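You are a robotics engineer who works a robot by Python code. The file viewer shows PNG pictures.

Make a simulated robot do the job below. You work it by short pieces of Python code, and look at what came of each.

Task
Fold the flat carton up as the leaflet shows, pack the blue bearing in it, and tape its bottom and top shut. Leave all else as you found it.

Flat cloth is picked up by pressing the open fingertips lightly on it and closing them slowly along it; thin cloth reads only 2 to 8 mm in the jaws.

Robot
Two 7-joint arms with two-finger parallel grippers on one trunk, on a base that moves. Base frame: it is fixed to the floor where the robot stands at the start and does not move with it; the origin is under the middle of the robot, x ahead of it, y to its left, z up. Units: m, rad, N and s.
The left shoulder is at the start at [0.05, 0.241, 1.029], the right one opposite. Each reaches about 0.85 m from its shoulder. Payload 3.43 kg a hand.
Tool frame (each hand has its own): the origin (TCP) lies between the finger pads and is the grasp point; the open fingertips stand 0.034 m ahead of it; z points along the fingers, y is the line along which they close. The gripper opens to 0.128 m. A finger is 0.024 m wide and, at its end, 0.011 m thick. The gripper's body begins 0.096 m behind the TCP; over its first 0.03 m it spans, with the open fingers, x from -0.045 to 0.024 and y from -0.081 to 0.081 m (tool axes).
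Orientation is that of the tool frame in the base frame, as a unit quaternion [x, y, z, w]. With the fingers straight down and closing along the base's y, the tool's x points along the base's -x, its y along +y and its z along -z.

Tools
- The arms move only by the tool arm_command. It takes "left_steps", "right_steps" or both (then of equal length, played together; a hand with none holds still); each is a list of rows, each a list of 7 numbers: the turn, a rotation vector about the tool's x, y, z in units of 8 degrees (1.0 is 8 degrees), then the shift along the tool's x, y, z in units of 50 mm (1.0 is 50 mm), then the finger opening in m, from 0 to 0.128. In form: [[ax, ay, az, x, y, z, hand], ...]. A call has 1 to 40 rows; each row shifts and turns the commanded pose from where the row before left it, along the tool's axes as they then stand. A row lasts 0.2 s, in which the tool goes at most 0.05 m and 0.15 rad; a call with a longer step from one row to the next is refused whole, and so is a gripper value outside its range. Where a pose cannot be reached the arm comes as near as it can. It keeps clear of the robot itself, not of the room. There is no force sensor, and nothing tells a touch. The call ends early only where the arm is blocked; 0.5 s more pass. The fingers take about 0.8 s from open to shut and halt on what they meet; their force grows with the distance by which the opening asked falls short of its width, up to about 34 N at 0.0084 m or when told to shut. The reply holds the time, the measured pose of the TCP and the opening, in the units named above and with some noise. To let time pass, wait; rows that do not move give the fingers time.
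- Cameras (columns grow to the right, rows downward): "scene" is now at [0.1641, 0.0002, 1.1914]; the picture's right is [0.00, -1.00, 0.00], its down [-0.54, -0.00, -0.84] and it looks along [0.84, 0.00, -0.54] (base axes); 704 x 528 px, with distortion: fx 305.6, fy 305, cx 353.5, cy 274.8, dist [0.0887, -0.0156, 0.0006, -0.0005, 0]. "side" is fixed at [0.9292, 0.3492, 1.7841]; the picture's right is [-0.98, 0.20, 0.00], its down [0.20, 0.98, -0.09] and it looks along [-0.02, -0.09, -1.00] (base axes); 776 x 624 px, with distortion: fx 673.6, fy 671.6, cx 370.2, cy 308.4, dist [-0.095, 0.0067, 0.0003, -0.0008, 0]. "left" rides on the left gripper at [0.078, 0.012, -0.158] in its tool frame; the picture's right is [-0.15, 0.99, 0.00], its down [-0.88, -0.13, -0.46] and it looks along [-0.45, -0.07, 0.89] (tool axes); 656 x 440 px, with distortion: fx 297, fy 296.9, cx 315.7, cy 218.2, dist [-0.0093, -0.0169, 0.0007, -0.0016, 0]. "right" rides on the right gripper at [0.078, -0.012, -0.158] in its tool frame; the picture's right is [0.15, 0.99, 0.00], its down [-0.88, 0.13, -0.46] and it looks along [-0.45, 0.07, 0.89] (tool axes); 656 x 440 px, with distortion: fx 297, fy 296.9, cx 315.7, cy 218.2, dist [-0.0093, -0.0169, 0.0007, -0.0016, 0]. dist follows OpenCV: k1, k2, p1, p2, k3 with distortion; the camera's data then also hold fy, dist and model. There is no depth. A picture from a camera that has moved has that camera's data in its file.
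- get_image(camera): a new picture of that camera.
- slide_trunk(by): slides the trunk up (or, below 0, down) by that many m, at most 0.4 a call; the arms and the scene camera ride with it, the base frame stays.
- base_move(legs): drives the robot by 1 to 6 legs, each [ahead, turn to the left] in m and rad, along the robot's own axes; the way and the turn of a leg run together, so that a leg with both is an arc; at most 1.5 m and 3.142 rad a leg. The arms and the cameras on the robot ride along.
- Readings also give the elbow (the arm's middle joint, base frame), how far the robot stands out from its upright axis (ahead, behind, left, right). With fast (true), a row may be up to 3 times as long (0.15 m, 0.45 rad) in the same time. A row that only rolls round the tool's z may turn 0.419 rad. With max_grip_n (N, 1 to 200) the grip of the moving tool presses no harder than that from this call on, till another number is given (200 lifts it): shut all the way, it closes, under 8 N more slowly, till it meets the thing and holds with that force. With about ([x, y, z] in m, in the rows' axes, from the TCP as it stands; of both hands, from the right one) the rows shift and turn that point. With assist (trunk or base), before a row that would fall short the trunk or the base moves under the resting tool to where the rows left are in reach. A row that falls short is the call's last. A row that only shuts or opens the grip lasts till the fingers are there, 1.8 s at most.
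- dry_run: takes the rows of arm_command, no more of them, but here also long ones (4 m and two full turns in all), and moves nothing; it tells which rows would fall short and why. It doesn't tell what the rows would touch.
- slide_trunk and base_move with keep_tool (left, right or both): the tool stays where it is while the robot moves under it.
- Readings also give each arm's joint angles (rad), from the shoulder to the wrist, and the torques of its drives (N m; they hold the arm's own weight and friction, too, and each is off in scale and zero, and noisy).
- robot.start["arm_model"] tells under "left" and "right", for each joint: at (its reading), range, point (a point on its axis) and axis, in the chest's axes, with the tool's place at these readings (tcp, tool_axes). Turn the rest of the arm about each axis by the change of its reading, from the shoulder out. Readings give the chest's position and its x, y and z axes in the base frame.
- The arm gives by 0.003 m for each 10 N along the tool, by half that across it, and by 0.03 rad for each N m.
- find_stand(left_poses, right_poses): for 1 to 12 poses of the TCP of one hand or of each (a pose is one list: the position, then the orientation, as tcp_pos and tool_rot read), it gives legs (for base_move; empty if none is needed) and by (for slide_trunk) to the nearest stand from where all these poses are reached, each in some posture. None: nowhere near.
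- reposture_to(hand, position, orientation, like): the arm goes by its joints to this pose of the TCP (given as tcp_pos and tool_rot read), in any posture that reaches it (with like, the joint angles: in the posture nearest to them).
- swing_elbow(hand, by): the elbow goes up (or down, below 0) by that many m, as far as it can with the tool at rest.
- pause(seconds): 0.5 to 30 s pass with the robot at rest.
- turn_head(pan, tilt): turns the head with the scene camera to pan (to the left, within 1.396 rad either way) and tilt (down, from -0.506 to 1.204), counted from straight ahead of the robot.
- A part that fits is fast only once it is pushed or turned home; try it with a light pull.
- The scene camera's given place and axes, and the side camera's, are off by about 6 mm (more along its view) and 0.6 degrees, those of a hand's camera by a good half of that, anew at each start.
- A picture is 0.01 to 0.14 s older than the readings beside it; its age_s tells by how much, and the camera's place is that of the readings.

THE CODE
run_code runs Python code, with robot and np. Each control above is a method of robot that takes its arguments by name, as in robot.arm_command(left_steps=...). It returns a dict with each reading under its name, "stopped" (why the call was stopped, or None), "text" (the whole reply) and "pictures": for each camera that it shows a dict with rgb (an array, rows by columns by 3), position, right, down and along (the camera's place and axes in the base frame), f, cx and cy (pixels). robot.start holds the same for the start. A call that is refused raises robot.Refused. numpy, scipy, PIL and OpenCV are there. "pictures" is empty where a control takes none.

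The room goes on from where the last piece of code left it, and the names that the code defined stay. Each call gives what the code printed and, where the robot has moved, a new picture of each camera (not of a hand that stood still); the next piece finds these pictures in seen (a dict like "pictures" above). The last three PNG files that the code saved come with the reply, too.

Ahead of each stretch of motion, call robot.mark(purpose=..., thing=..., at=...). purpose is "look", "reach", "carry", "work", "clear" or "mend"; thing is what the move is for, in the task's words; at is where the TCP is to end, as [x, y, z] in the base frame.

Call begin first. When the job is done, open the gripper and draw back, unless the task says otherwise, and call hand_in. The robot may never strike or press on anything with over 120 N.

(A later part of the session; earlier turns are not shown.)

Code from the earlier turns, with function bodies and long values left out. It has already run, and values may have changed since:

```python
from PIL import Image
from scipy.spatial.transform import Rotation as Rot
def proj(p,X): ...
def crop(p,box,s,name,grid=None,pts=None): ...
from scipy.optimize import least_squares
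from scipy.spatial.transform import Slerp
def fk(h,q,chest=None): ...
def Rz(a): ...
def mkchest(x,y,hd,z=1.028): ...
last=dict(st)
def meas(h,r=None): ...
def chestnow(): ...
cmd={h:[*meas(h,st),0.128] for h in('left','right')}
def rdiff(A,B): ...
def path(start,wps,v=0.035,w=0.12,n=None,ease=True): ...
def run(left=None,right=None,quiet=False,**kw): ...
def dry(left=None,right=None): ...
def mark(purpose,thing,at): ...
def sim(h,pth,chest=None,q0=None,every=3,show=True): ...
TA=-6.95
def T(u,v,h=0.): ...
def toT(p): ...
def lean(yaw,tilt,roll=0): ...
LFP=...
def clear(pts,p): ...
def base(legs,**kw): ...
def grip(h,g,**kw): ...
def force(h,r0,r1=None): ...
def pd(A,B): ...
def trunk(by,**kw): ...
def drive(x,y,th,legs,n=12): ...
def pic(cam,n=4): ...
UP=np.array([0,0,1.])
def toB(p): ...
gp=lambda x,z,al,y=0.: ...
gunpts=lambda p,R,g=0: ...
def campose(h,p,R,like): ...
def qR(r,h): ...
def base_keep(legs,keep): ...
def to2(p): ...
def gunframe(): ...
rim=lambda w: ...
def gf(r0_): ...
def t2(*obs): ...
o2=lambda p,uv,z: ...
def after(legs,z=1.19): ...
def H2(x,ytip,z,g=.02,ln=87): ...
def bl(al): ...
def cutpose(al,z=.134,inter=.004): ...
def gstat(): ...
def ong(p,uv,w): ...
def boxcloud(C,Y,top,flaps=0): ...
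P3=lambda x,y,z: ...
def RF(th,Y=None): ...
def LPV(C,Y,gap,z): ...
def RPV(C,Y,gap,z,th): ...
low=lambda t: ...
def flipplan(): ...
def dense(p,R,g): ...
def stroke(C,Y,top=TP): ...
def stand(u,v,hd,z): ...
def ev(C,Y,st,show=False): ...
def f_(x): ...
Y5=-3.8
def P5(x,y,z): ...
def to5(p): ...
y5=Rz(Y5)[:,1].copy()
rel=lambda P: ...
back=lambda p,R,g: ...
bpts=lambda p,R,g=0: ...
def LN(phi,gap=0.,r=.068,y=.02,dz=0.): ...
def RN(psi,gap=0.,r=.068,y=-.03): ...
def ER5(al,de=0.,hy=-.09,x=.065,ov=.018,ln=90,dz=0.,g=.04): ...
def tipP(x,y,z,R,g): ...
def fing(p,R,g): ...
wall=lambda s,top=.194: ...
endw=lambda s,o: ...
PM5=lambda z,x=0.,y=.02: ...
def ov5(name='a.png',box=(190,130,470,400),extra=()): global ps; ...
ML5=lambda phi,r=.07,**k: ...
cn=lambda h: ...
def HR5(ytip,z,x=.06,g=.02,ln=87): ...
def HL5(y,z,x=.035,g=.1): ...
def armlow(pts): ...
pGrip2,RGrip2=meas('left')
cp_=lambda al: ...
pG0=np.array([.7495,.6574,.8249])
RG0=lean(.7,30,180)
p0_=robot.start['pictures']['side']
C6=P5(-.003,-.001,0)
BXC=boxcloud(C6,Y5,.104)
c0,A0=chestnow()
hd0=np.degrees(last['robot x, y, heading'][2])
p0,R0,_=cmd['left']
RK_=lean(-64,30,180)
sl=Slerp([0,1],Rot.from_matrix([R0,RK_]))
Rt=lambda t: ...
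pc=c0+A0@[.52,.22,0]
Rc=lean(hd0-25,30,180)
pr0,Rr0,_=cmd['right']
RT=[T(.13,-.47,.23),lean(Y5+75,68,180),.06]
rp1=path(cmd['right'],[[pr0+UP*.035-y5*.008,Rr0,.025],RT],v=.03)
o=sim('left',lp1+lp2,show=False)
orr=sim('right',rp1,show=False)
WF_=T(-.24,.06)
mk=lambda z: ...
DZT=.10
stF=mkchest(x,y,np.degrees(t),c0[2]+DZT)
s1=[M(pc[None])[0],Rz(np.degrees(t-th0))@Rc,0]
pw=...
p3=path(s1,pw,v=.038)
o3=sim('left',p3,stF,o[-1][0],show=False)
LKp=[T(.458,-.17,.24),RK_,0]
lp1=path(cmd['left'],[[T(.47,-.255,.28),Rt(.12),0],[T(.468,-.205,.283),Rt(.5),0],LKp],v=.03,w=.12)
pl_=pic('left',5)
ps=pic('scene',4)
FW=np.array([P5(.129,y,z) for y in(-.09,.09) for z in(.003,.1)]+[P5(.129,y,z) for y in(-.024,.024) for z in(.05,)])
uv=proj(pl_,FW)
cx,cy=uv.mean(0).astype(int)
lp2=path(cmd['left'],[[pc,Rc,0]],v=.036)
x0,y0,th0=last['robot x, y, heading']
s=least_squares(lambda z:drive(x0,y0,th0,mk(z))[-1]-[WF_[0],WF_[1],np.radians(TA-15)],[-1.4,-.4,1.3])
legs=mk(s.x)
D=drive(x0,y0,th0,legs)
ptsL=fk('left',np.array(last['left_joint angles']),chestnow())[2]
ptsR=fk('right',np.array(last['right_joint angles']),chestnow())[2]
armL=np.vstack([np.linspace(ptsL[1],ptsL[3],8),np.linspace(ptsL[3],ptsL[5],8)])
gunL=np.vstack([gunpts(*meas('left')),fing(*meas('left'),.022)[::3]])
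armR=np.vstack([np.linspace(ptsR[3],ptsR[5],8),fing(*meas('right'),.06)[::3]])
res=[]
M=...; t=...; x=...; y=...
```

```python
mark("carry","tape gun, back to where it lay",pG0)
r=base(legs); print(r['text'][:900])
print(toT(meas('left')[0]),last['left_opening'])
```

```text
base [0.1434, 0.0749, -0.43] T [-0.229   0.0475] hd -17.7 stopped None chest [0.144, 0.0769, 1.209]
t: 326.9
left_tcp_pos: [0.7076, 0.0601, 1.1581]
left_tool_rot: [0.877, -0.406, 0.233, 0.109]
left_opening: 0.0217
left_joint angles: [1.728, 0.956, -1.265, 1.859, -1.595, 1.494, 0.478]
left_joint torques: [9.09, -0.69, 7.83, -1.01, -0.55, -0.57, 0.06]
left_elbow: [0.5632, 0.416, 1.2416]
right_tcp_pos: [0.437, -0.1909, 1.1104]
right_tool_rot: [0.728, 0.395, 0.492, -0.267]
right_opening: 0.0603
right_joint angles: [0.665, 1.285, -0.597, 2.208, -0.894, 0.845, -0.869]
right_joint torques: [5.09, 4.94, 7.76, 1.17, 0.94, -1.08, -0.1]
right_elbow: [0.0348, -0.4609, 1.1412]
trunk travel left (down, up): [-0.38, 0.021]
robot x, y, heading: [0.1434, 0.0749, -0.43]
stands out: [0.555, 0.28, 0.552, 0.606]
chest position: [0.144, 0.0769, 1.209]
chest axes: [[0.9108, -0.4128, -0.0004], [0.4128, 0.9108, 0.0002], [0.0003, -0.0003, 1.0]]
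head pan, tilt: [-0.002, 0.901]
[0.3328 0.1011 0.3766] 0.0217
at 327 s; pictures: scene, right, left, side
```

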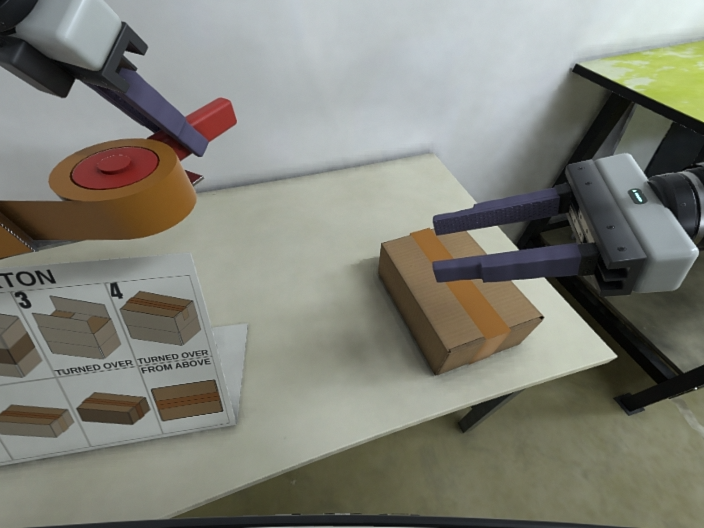

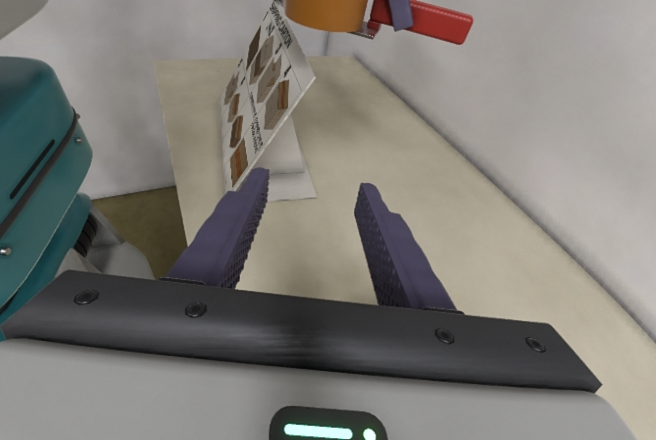

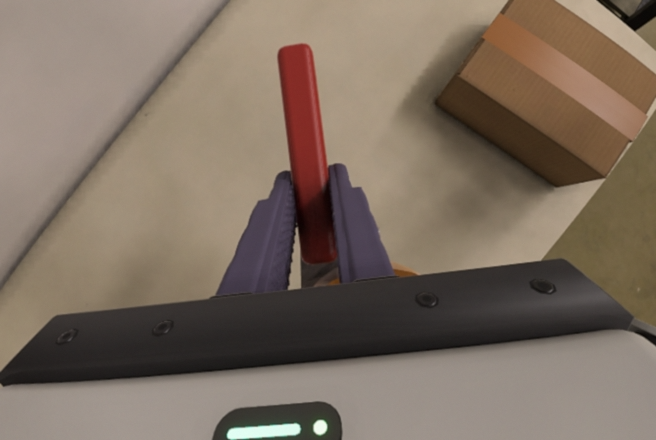

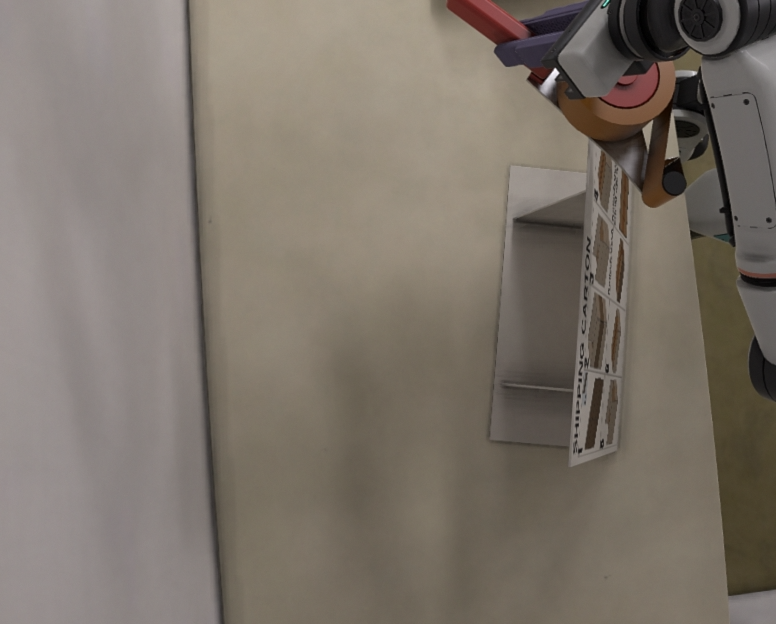

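```python
pw=[[np.array([.70,.50,1.16]),lean(-14,30,180),0],[np.array([.735,.668,1.11]),lean(-1,30,180),0],[pG0+[0,.010,.15],RG0,0],[pG0+[0,.001,.018],RG0,0]]
p3=path(cmd['left'],pw,v=.038); o3=sim('left',p3,show=False)
res=np.array([[np.linalg.norm(pts[5]-pts[1]),clear(pts,p),pd(gunpts(p,R),LFP),pd(fing(p,R,.022),LFP),pts[3][1]] for (p,R,g),(q,pts) in zip(p3,o3)])
print(len(p3),np.round(res.min(0),3),np.round(res.max(0),3),np.round(o3[-1][0],2))
ok=dry(left=p3+[[pG0,RG0,0],[pG0-RG0[:,2]*.1,RG0,.05]])
if ok and res[:,1].min()>.1 and res[:,2:4].min()>.045:
    run(left=p3); r0=dict(last)
    pS=pic('side'); im=np.hstack([p0_['rgb'][400:624,430:700],pS['rgb'][400:624,430:700]]).astype(np.uint8); crop(im,(0,0,540,224),2.6,'a.png',grid=20)
```

```text
25 [0.354 0.115 0.055 0.058 0.429] [0.537 0.186 0.124 0.155 0.583] [ 1.77  1.76 -2.3   1.13 -1.13  0.57 -0.39]
dry 27 rows: every row is in reach
t 333.0 chest [0.1436, 0.0768, 1.2091]
left p [0.7496 0.6565 0.8419] err mm [ 0.1 -1.9 -1. ] rot err [ 0.3 -0.   0.3] open 0.0217 
   q [1.735, 1.754, -2.283, 1.138, -1.148, 0.555, -0.365] elbow [0.3795, 0.5733, 1.187] tau [1.42, -2.5, 6.73, -1.99, 0.12, -0.54, 0.03]
at 333 s; pictures: scene, left, side, a.png
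```

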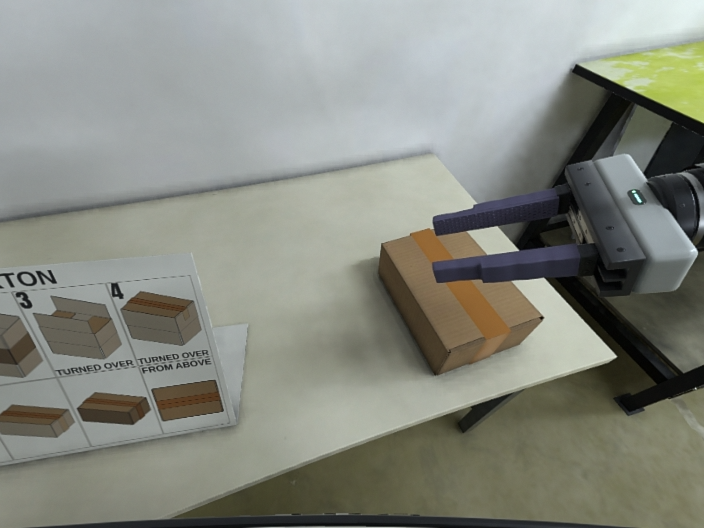

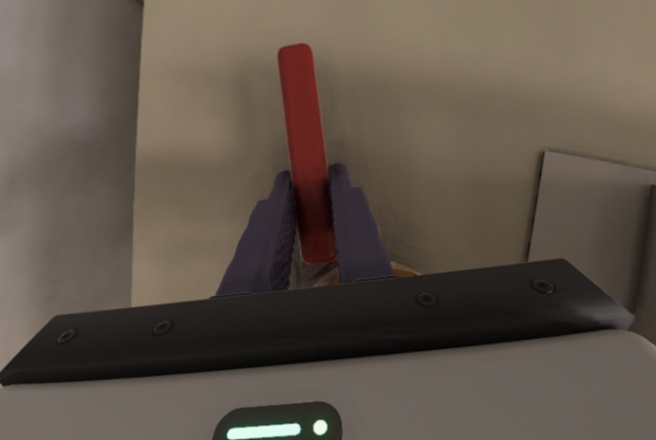

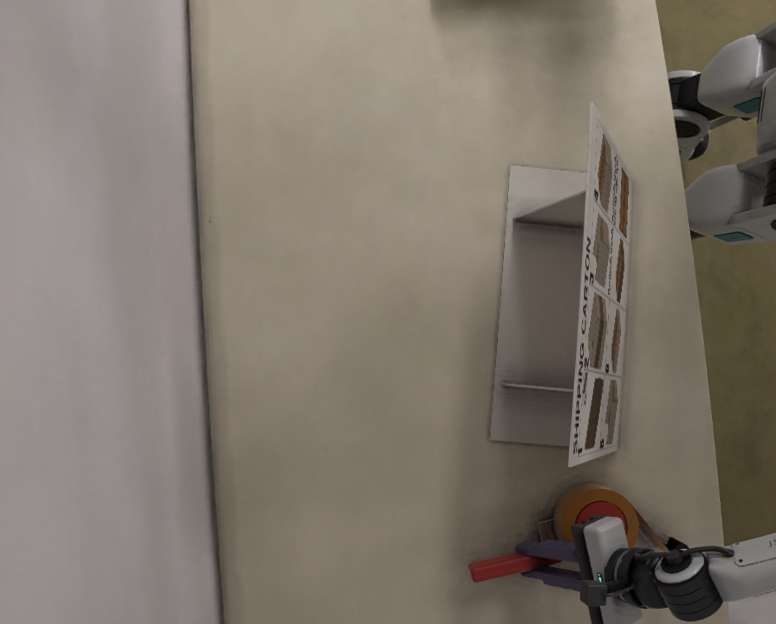

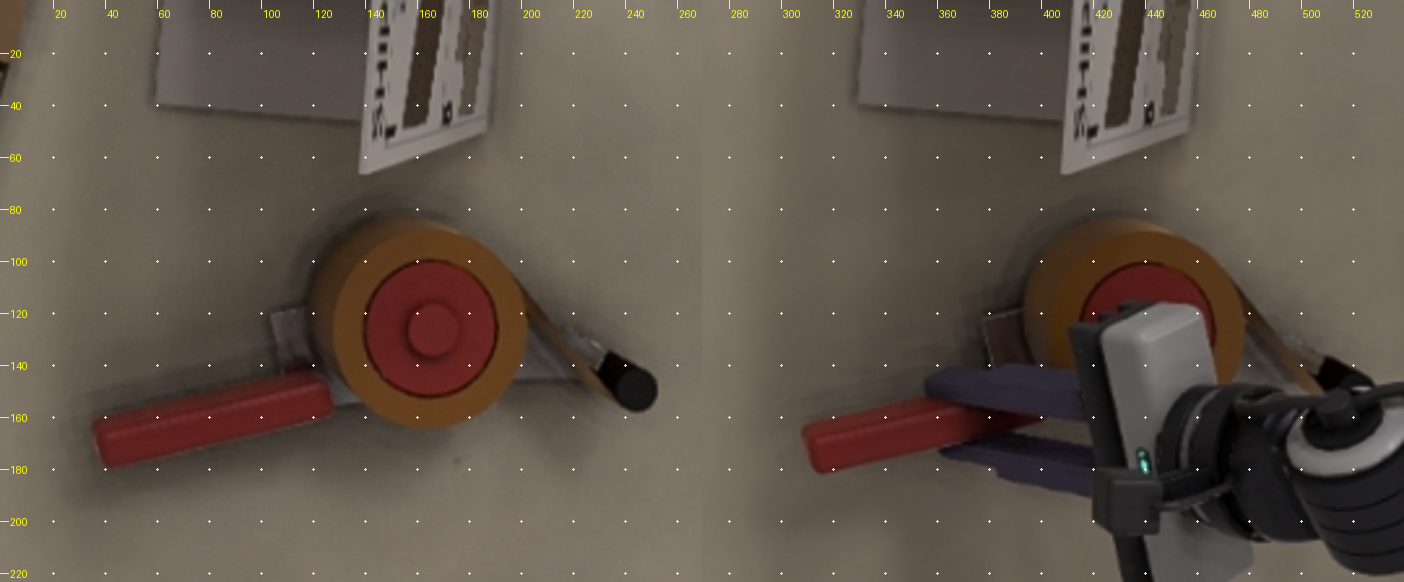

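```python
pD=pG0+[.001,.001,0]; pD[2]=pGrip2[2]+.0003
run(left=[[pD+UP*z,RG0,0] for z in(.011,.005,.0015,0)],quiet=True)
print(meas('left')[0]-pD,force('left',r0))
pW=pD-RG0[:,2]*.15+UP*.03
mark("clear","tape gun, back in its place",pW)
grip('left',.05,quiet=True)
lw=path(cmd['left'],[[pD-RG0[:,2]*.07,RG0,.05],[pW,RG0,.06]],v=.03)
o=sim('left',lw,show=False); print(min(clear(x[1],y[0]) for x,y in zip(o,lw)),min(pd(fing(*y),LFP) for y in lw))
assert dry(left=lw)
run(left=lw)
pS=pic('side'); ps=pic('scene')
im=np.hstack([p0_['rgb'][80:624,420:700],pS['rgb'][80:624,420:700]]).astype(np.uint8); crop(im,(0,0,560,544),2,'a.png',grid=40)
crop(ps,(350,200,570,400),4.5,'b.png')
```

```text
[ 0.0003 -0.001  -0.0002] [ 4.205  -0.8994 -3.8051]
0.144 0.0561900167993745
dry 8 rows: every row is in reach
t 337.3 chest [0.1426, 0.0763, 1.2069]
left p [0.6759 0.6581 0.9842] err mm [ 0.4  0.6 -0.5] rot err [-0.1 -0.  -0. ] open 0.0626 
   q [1.374, 2.129, -1.571, 1.536, -1.349, 0.892, -0.211] elbow [0.2697, 0.5868, 1.2349] tau [-0.63, 3.91, 6.81, -1.04, 0.2, -0.45, -0.12]
at 337 s; pictures: scene, left, side, a.png, b.png
```

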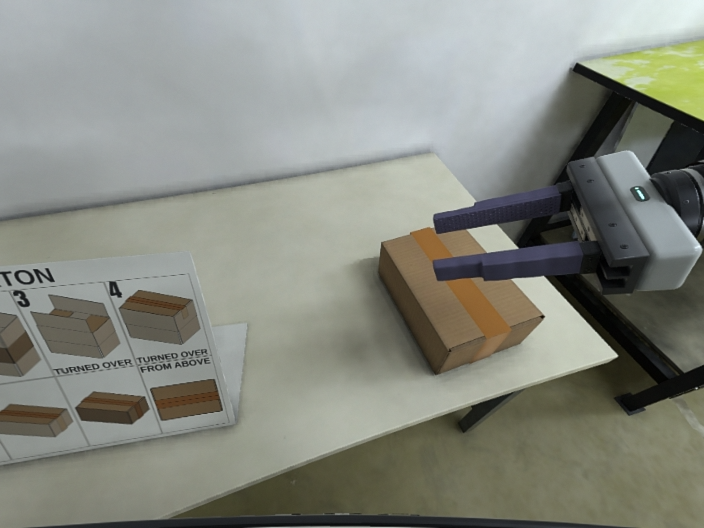

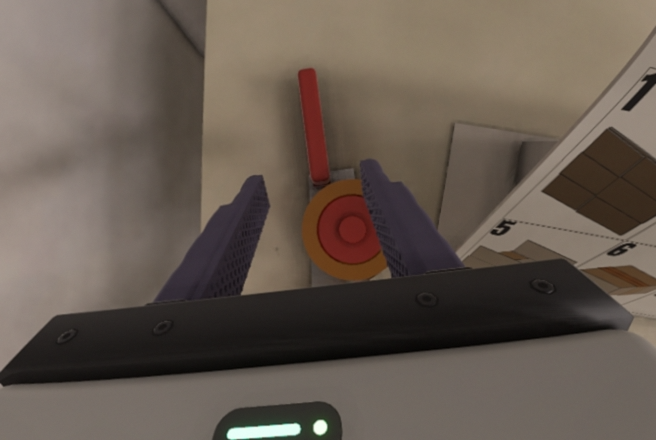

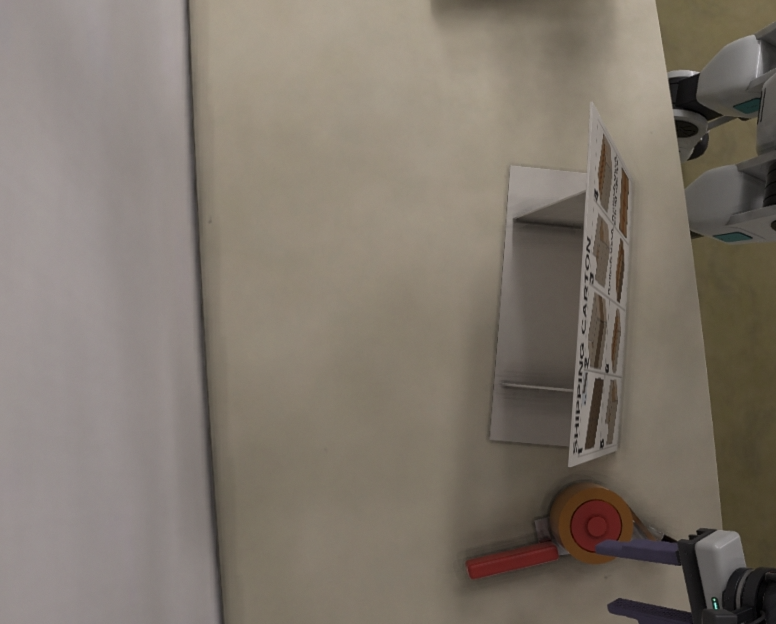

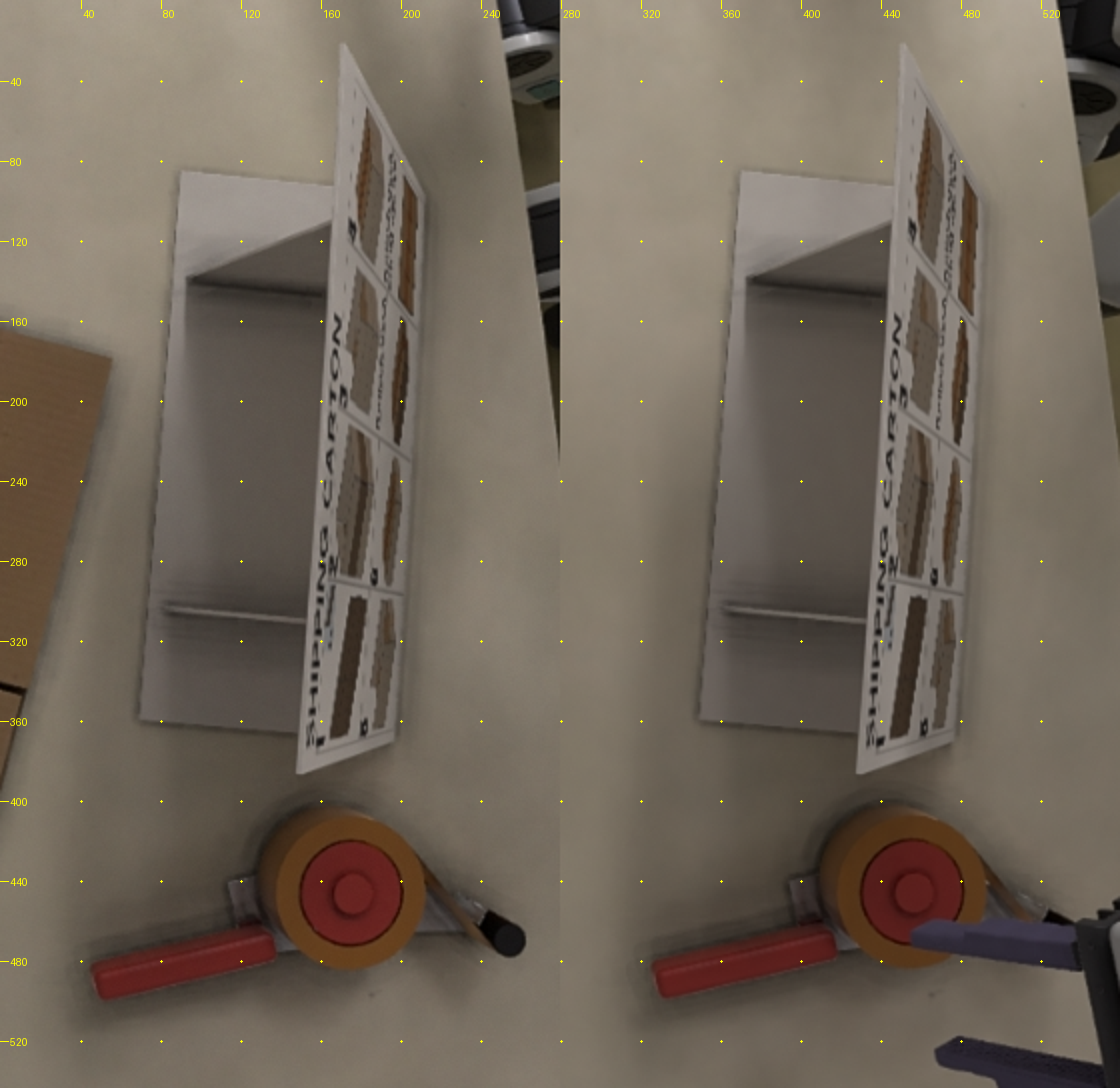

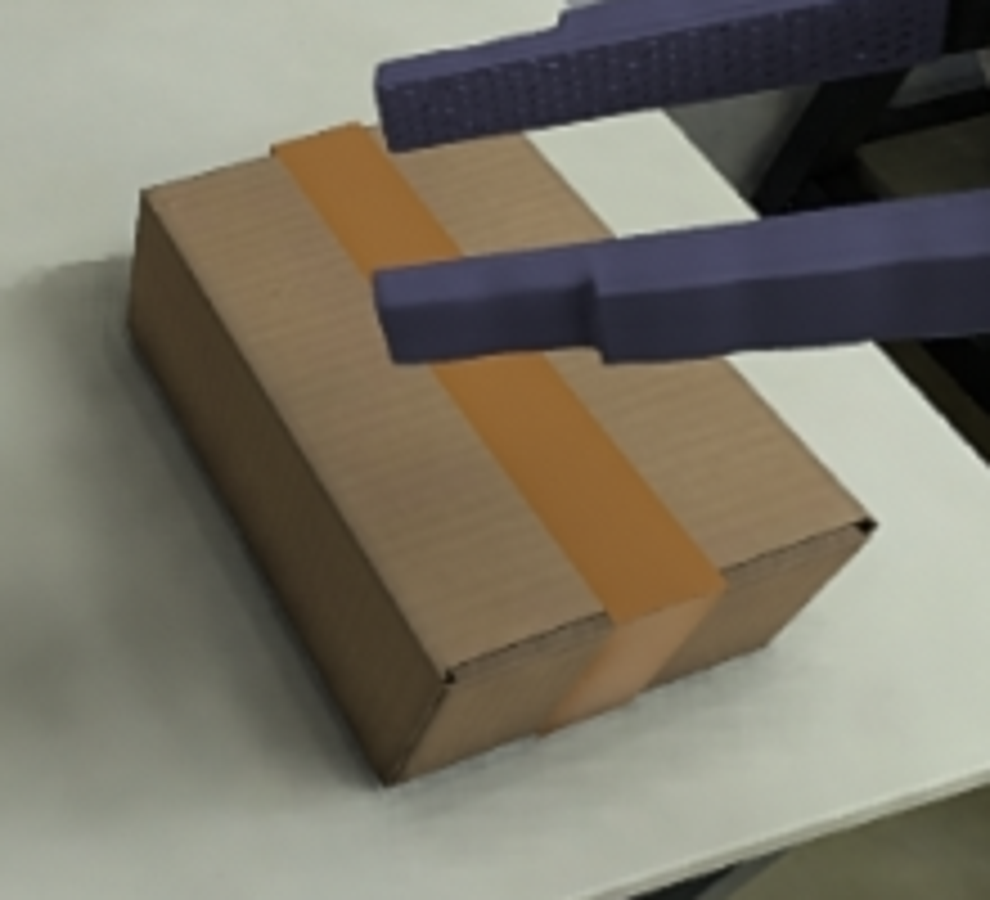

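```python
Image.fromarray(np.hstack([p0_['rgb'],pS['rgb']]).astype(np.uint8)).save('a.png')
Image.fromarray(np.hstack([robot.start['pictures']['scene']['rgb'],ps['rgb']]).astype(np.uint8)).save('b.png')
print('openings',last['left_opening'],last['right_opening'],'right-carton',pd(fing(*meas('right'),.06),BXC),'left-gun',pd(fing(*meas('left'),.06),gunpts(pG0,RG0)))
```

```text
openings 0.0626 0.0603 right-carton 0.20221767323573944 left-gun 0.10986566173462643
at 337 s; pictures: a.png, b.png
```

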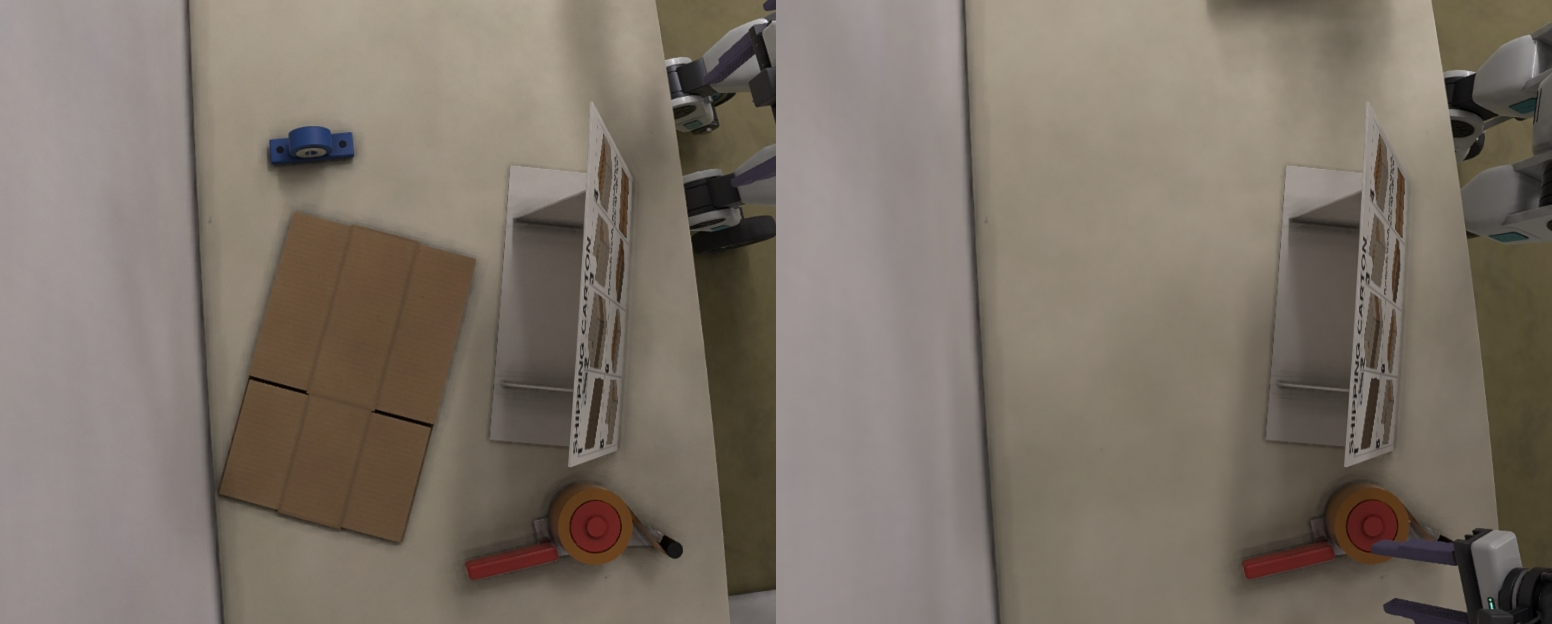

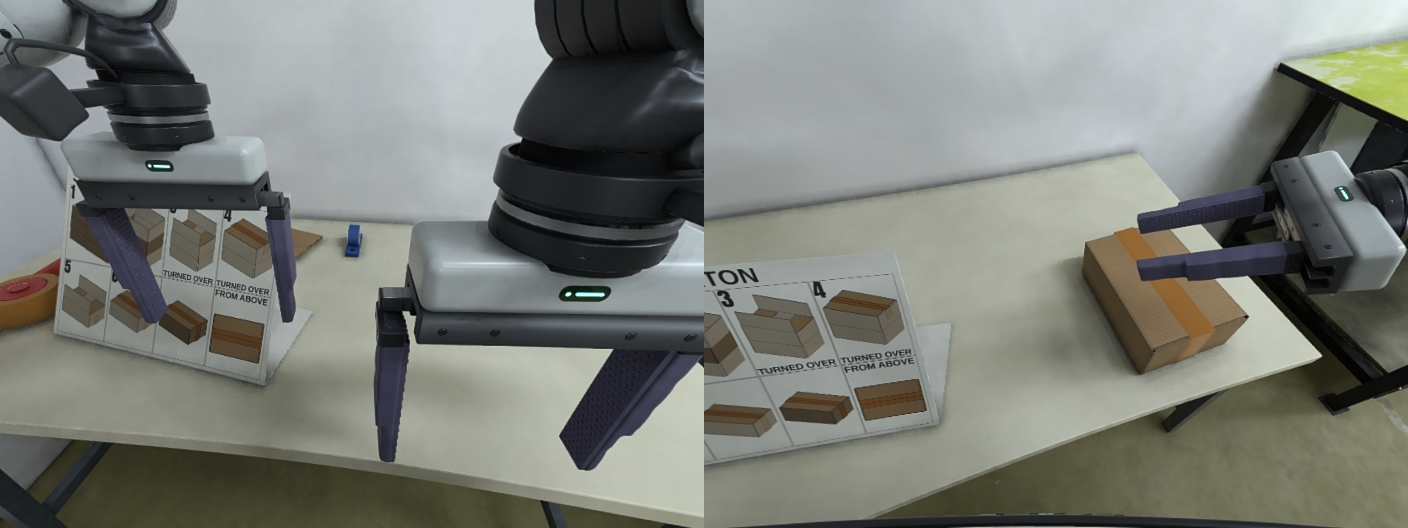

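Request:
hand_in()

```text
Handed in.
```

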